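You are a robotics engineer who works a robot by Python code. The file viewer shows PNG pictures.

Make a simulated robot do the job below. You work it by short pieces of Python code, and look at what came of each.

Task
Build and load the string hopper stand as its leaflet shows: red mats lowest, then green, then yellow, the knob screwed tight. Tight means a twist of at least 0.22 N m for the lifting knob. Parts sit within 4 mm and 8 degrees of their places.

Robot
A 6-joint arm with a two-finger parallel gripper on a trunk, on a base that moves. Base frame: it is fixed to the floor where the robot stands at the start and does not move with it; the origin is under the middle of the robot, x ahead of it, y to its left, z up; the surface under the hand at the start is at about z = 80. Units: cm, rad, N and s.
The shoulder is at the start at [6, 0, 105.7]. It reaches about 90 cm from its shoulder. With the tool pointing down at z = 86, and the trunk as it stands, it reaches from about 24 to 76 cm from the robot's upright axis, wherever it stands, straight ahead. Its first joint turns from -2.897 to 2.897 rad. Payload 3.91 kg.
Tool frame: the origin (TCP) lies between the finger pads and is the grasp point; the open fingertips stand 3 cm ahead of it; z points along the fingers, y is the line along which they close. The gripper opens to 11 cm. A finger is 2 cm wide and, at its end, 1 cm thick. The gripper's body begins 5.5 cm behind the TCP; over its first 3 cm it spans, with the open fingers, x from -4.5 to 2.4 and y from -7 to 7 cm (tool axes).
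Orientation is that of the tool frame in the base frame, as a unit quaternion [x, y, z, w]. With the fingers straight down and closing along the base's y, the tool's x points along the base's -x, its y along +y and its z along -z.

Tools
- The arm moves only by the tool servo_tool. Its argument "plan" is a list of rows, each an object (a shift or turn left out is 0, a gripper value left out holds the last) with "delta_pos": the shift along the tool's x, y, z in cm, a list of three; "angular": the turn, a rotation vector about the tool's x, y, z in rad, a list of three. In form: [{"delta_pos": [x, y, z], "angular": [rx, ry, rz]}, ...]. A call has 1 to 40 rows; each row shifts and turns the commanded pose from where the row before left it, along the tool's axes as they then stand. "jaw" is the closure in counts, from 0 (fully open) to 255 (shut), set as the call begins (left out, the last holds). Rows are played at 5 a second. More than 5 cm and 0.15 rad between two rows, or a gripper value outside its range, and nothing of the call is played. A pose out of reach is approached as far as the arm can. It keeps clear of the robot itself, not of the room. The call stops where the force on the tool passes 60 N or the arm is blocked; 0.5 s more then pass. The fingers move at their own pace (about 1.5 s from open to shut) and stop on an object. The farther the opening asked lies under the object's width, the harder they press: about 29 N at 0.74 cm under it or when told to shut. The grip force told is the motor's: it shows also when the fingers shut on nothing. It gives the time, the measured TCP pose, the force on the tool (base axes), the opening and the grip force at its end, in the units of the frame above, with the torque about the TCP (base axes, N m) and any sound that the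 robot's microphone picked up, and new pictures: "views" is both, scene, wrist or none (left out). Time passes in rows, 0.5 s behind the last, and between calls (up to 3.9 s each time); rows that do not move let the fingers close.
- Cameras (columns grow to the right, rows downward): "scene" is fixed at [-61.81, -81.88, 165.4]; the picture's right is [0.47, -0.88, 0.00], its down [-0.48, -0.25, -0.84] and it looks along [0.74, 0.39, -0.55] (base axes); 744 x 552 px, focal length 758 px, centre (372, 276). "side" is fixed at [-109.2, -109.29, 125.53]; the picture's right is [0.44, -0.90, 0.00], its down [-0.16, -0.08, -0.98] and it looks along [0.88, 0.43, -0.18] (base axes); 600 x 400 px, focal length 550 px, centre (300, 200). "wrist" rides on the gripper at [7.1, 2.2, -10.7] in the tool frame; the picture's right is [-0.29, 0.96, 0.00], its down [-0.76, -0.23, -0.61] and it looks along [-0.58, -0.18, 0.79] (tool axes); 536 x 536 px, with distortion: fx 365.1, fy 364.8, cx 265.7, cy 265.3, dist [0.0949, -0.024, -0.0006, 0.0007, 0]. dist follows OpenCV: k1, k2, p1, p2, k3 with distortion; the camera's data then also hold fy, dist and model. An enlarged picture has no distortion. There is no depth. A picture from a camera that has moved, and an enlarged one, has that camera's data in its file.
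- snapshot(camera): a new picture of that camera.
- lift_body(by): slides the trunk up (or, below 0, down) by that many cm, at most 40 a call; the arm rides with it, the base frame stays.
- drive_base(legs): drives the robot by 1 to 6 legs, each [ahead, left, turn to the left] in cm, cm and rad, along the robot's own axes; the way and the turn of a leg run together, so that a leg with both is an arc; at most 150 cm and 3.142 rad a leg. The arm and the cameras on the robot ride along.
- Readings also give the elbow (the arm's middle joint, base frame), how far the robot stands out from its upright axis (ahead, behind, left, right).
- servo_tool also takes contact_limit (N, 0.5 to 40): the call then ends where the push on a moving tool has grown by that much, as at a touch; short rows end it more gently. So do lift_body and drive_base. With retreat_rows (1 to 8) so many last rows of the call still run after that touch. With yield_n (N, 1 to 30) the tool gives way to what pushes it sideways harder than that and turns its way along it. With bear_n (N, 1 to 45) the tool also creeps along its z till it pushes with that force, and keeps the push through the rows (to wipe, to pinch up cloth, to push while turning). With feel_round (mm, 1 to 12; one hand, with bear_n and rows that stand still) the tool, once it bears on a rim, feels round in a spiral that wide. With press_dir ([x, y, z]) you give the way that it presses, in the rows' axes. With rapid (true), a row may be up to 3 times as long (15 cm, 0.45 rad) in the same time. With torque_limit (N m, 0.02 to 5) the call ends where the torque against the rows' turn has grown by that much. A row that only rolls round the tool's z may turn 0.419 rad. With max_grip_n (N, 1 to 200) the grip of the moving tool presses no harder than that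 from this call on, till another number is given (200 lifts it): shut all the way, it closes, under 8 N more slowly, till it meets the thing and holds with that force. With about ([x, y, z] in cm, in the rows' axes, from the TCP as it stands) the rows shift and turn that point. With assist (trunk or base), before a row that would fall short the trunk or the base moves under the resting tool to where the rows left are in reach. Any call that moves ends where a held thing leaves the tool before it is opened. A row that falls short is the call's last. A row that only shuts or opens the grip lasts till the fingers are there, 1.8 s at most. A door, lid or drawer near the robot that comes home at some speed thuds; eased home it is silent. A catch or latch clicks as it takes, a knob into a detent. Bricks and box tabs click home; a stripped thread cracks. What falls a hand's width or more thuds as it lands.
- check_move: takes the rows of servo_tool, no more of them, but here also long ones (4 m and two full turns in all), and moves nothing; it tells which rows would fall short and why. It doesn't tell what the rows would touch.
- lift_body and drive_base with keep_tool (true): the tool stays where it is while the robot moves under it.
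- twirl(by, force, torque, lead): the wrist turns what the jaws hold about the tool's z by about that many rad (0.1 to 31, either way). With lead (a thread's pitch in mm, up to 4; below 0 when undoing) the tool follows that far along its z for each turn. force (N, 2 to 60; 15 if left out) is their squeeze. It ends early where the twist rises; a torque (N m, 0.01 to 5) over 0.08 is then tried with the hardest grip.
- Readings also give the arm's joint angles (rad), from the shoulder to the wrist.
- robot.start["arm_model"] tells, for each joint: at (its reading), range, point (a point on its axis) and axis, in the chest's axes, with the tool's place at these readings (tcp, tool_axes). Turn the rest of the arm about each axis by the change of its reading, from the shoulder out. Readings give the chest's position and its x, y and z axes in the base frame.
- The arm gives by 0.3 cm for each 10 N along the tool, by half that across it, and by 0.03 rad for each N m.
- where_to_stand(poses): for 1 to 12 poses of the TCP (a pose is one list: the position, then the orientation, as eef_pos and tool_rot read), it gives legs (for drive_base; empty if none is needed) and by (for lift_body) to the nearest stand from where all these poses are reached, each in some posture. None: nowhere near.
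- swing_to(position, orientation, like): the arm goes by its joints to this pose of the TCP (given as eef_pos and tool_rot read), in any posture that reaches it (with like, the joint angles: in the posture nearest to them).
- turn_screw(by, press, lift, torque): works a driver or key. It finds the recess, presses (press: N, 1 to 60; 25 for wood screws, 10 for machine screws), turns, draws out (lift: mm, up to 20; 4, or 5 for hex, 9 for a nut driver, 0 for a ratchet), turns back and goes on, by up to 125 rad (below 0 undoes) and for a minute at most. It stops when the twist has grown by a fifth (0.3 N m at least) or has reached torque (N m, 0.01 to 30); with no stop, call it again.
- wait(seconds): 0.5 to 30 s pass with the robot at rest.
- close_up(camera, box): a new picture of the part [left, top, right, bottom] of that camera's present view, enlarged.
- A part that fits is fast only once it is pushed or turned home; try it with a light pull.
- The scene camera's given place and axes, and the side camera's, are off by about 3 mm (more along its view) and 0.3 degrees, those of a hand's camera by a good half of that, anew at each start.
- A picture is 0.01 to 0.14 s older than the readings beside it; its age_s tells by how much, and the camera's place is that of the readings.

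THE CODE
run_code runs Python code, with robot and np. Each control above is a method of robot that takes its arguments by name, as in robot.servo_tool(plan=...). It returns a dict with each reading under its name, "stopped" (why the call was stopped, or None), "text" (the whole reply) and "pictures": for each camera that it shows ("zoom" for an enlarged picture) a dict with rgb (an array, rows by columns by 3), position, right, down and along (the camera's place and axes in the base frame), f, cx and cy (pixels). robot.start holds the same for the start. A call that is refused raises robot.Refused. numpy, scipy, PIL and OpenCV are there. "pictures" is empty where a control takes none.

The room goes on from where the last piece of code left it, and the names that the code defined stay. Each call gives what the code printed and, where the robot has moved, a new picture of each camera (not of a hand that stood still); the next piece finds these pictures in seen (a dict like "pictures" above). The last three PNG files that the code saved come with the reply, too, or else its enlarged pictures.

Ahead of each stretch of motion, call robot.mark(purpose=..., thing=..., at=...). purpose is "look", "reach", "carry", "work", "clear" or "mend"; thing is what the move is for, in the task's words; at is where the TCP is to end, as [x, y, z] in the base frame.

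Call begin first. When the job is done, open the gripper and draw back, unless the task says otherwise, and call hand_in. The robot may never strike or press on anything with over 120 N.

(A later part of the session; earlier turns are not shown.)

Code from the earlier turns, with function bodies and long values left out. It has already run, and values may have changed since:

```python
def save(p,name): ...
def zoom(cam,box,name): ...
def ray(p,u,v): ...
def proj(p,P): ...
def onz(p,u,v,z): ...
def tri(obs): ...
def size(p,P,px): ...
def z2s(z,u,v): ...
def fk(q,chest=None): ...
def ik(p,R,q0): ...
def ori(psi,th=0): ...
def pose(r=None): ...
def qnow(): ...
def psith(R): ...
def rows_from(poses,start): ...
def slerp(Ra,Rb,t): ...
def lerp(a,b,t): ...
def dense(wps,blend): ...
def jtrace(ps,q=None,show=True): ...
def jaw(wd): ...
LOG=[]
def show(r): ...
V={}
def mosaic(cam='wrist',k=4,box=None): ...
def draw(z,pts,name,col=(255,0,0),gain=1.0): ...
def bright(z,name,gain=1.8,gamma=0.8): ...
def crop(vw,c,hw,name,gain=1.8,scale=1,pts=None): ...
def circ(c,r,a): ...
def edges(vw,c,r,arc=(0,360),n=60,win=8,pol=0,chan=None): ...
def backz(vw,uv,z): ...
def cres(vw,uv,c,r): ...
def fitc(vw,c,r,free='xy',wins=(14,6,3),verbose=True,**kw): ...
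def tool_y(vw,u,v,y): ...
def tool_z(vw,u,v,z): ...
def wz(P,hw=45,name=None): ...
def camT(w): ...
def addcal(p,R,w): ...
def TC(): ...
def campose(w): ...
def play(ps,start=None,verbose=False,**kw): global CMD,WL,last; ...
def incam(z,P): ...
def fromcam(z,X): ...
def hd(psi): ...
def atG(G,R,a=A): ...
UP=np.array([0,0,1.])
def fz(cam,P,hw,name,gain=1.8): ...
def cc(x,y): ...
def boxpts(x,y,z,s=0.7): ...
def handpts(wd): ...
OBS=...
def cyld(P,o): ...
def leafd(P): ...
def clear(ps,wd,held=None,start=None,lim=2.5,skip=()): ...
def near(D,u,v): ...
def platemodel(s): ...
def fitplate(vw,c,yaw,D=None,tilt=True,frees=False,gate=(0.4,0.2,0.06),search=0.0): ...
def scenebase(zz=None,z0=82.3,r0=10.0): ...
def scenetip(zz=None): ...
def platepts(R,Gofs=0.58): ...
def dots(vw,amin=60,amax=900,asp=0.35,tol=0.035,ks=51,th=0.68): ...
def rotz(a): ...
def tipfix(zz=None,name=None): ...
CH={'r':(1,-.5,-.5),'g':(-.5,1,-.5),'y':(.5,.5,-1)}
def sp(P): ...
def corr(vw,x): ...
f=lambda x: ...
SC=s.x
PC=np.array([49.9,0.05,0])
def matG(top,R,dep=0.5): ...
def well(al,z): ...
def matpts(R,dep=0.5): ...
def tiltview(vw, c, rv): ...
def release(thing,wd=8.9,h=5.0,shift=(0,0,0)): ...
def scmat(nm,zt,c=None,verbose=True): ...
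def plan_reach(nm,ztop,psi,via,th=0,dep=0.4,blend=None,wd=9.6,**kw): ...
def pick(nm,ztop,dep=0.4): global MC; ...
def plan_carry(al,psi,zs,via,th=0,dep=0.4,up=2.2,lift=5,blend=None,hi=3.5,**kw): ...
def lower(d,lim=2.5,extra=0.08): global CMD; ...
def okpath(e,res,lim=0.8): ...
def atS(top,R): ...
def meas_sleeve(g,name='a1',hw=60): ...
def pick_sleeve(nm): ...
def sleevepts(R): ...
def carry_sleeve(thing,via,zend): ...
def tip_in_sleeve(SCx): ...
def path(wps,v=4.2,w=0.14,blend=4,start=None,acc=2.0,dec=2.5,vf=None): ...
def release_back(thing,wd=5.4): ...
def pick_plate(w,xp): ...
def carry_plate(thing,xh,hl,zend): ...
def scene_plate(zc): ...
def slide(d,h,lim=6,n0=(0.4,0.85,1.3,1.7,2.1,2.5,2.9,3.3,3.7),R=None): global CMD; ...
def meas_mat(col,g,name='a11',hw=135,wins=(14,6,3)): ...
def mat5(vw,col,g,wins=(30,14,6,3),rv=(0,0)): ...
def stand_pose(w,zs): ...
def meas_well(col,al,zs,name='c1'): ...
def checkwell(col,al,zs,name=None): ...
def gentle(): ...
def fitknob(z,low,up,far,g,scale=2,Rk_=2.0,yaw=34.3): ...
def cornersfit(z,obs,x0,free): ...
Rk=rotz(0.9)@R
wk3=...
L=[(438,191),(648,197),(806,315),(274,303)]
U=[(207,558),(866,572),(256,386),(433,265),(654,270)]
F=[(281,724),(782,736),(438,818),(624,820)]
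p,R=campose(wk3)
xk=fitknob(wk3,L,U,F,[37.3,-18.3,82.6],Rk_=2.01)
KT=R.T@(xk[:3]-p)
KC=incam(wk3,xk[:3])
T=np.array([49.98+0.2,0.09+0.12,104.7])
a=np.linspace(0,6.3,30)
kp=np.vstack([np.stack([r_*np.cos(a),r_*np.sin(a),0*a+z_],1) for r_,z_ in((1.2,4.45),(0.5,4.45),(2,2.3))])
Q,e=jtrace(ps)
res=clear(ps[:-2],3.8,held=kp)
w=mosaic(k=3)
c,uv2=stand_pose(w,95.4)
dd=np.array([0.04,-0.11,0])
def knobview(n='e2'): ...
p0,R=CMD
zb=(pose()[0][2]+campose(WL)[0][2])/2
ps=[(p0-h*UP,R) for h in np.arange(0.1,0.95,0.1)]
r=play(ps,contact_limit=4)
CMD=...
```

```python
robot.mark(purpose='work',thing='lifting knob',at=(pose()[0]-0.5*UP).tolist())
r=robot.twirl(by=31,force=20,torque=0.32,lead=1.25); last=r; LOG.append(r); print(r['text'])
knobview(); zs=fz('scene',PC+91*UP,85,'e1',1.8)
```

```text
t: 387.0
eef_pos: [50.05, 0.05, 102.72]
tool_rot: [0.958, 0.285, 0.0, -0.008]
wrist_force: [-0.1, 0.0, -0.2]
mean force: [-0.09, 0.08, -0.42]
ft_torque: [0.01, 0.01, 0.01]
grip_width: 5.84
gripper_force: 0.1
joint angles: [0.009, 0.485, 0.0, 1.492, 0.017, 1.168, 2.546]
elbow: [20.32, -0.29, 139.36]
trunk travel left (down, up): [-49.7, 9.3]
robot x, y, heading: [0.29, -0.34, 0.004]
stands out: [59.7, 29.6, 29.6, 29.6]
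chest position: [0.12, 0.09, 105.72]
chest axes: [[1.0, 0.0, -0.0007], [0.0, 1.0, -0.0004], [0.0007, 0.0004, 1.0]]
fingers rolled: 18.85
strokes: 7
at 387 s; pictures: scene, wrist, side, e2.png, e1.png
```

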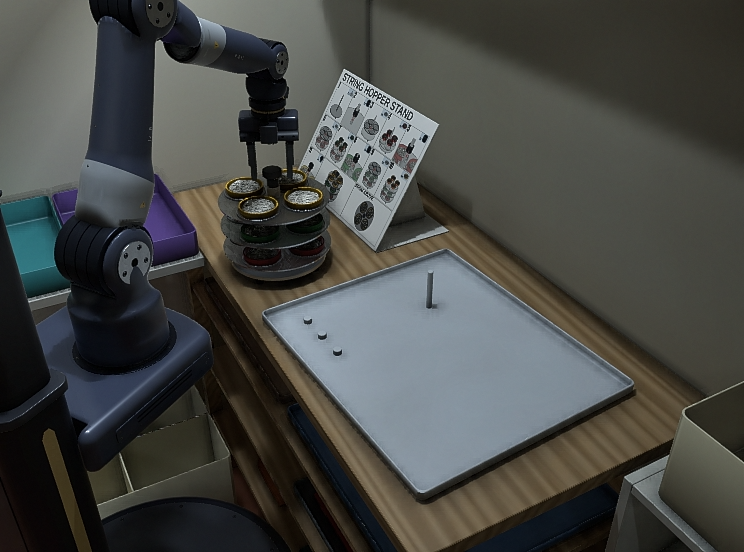

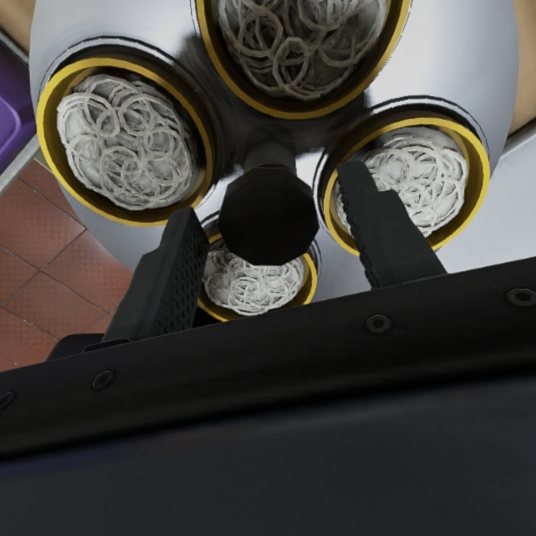

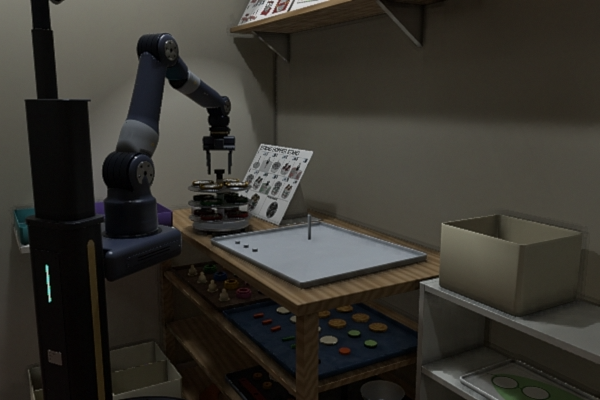

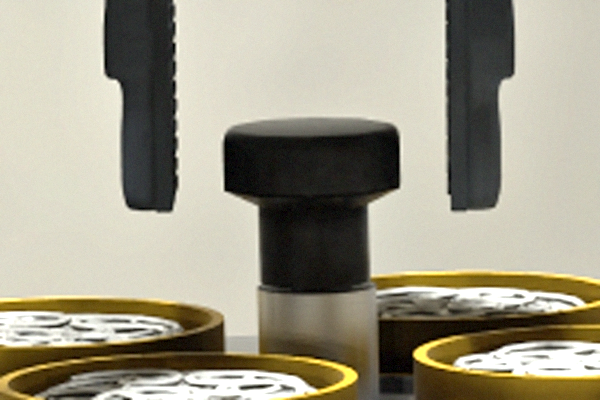

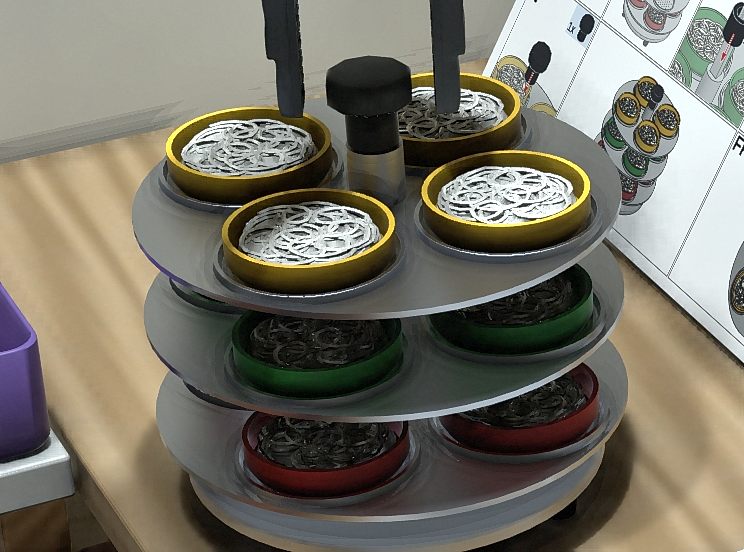

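```python
print({k:v for k,v in r.items() if k not in('text','pictures')})
r=robot.twirl(by=14,force=20,torque=0.32,lead=1.25); last=r; LOG.append(r); print(r['text'])
knobview(); zs=fz('scene',PC+91*UP,85,'e1',1.8)
```

```text
{'stopped': None, 't': 387.0, 'eef_pos': [50.05, 0.05, 102.72], 'tool_rot': [0.958, 0.285, 0.0, -0.008], 'wrist_force': [-0.1, 0.0, -0.2], 'mean force': [-0.09, 0.08, -0.42], 'ft_torque': [0.01, 0.01, 0.01], 'grip_width': 5.84, 'gripper_force': 0.1, 'joint angles': [0.009, 0.485, 0.0, 1.492, 0.017, 1.168, 2.546], 'elbow': [20.32, -0.29, 139.36], 'trunk travel left (down, up)': [-49.7, 9.3], 'robot x, y, heading': [0.29, -0.34, 0.004], 'stands out': [59.7, 29.6, 29.6, 29.6], 'chest position': [0.12, 0.09, 105.72], 'chest axes': [[1.0, 0.0, -0.0007], [0.0, 1.0, -0.0004], [0.0007, 0.0004, 1.0]], 'fingers rolled': 18.85, 'strokes': 7}
t: 429.1
eef_pos: [50.04, -0.0, 102.67]
tool_rot: [-0.485, 0.874, 0.013, -0.002]
wrist_force: [-0.5, 0.7, 1.5]
mean force: [0.18, -0.05, -0.2]
ft_torque: [0.0, 0.0, -0.03]
grip_width: 5.84
gripper_force: 0.0
joint angles: [0.012, 0.49, 0.0, 1.485, 0.023, 1.182, -1.035]
elbow: [20.5, -0.1, 139.22]
trunk travel left (down, up): [-49.7, 9.3]
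robot x, y, heading: [0.29, -0.34, 0.004]
stands out: [56.2, 29.6, 29.6, 29.6]
chest position: [0.12, 0.09, 105.72]
chest axes: [[1.0, 0.0, -0.0007], [0.0, 1.0, -0.0004], [0.0007, 0.0004, 1.0]]
fingers rolled: 6.772
strokes: 5
stopped: the twist at the wrist rose to the torque asked for
at 429 s; pictures: scene, wrist, side, e2.png, e1.png
```

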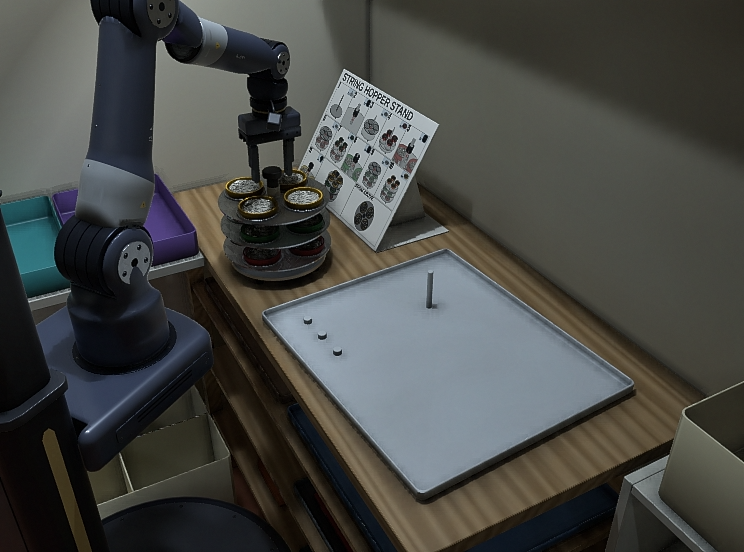

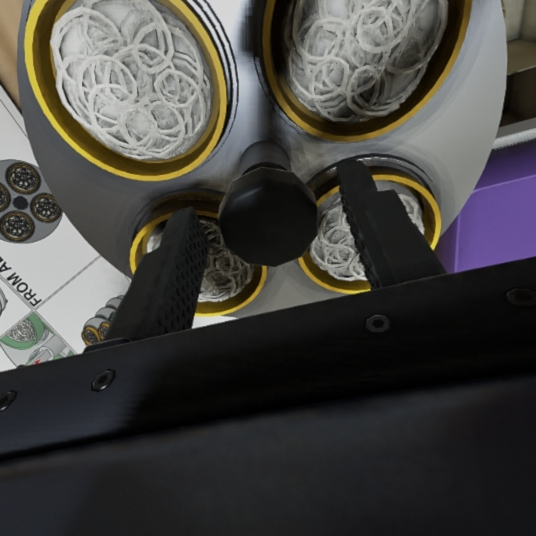

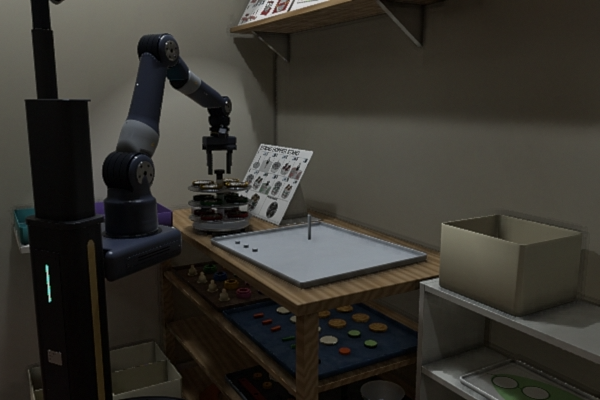

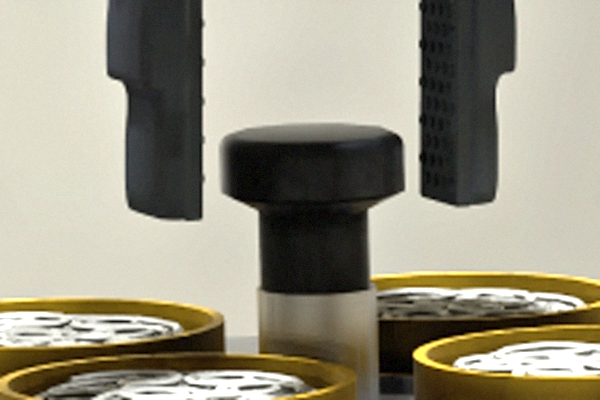

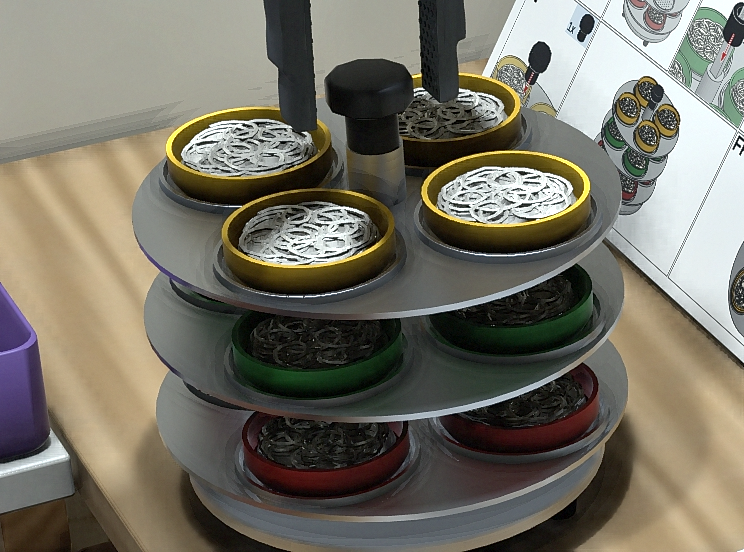

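```python
CMD=pose(); R=CMD[1]; Rf=ori(psith(R)[0])
ps=path([(CMD[0]+8*UP,Rf),(np.array([35,4,116.]),Rf)],start=CMD,blend=[4],acc=2.5,dec=2.5); jtrace(ps)
robot.mark(purpose='clear',thing='lifting knob',at=ps[-1][0].tolist())
r=play(ps,jaw=0)
zs=fz('scene',PC+91*UP+[0,-.6,0],85,'e1',1.9); zd=fz('side',PC+91*UP,55,'e2',2.8)
zc=corr(mosaic('scene',6,[215,155,345,290]),SC)
for col,zt in(('r',86.55),('g',91.77),('y',96.97)):
    for al in(7,97,187,277):
        if col!='y' and al in(7,97): continue
        g=well(al,zt)+[0.02,0.03,0]
        x,uv=fitc(zc,g,3.55 if col!='y' else 3.795,'xy',wins=(6,3),arc=(150,280) if col!='y' else (-70,110),pol=1 if col!='y' else -1,chan=CH[col],verbose=False); print(col,al,(x[:3]-g)[:2],len(uv))
```

```text
rows 9 maxerr 0.00 max dq [0.033 0.095 0.078 0.009 0.083 0.033] 
  min [-0.138 -0.031  1.402 -0.001  1.182 -1.035] max [ 0.012  0.49   1.677  0.023  1.495 -0.876] end [-0.138 -0.031  1.677 -0.001  1.495 -0.876]
t 431.9 pos [ 35.04   3.82 116.03] psi/th/roll [-121.95   -0.1    -0.06] F [-0.2, -0.5, 0.2] T [0.01, 0.0, -0.01] w 10.97 gf 0.0 stop None chest [0.06, 0.1, 105.72]
   campose [ 34.914   3.925 115.951] [-121.89   -0.13   -0.1 ] miss [-0.086 -0.075 -0.049] [ 0.056 -0.147  0.049]
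r 187 [-0.186 -0.203] 49
r 277 [-0.135 -0.059] 27
g 187 [-0.17  -0.232] 49
g 277 [-0.207 -0.061] 49
y 7 [-0.086 -0.053] 45
y 97 [-0.085 -0.048] 60
y 187 [-0.044 -0.057] 60
y 277 [-0.087  0.004] 60
at 432 s; pictures: scene, wrist, side, e1.png, e2.png
```

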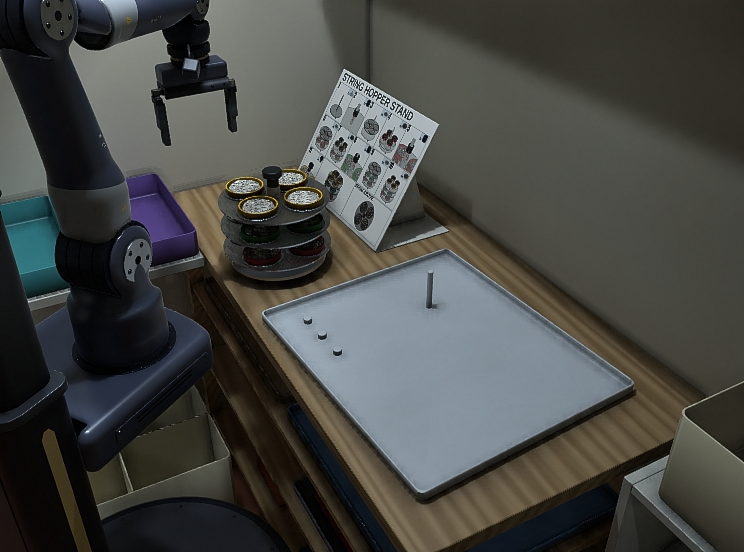

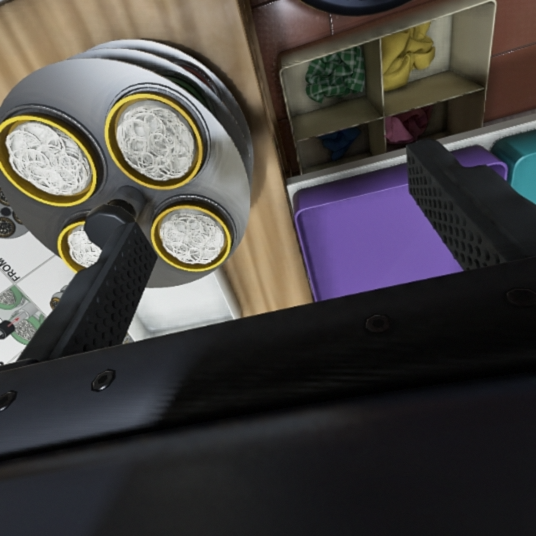

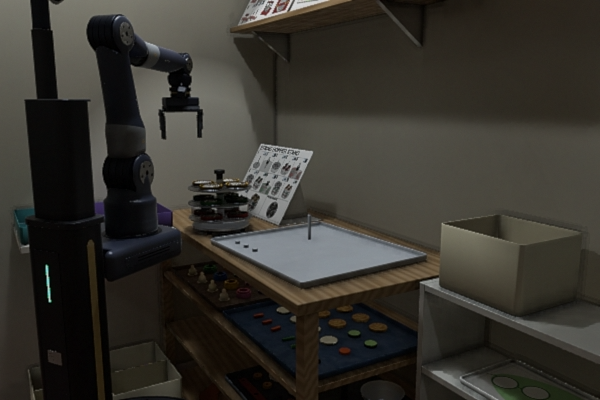

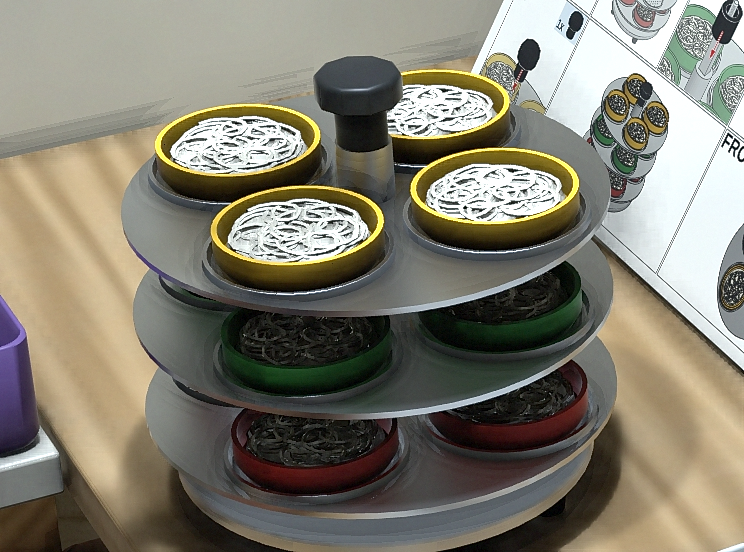

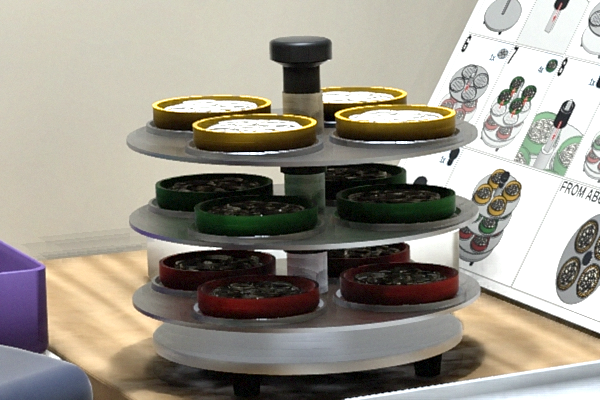

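Request:
hand_in()

```text
Handed in.
```

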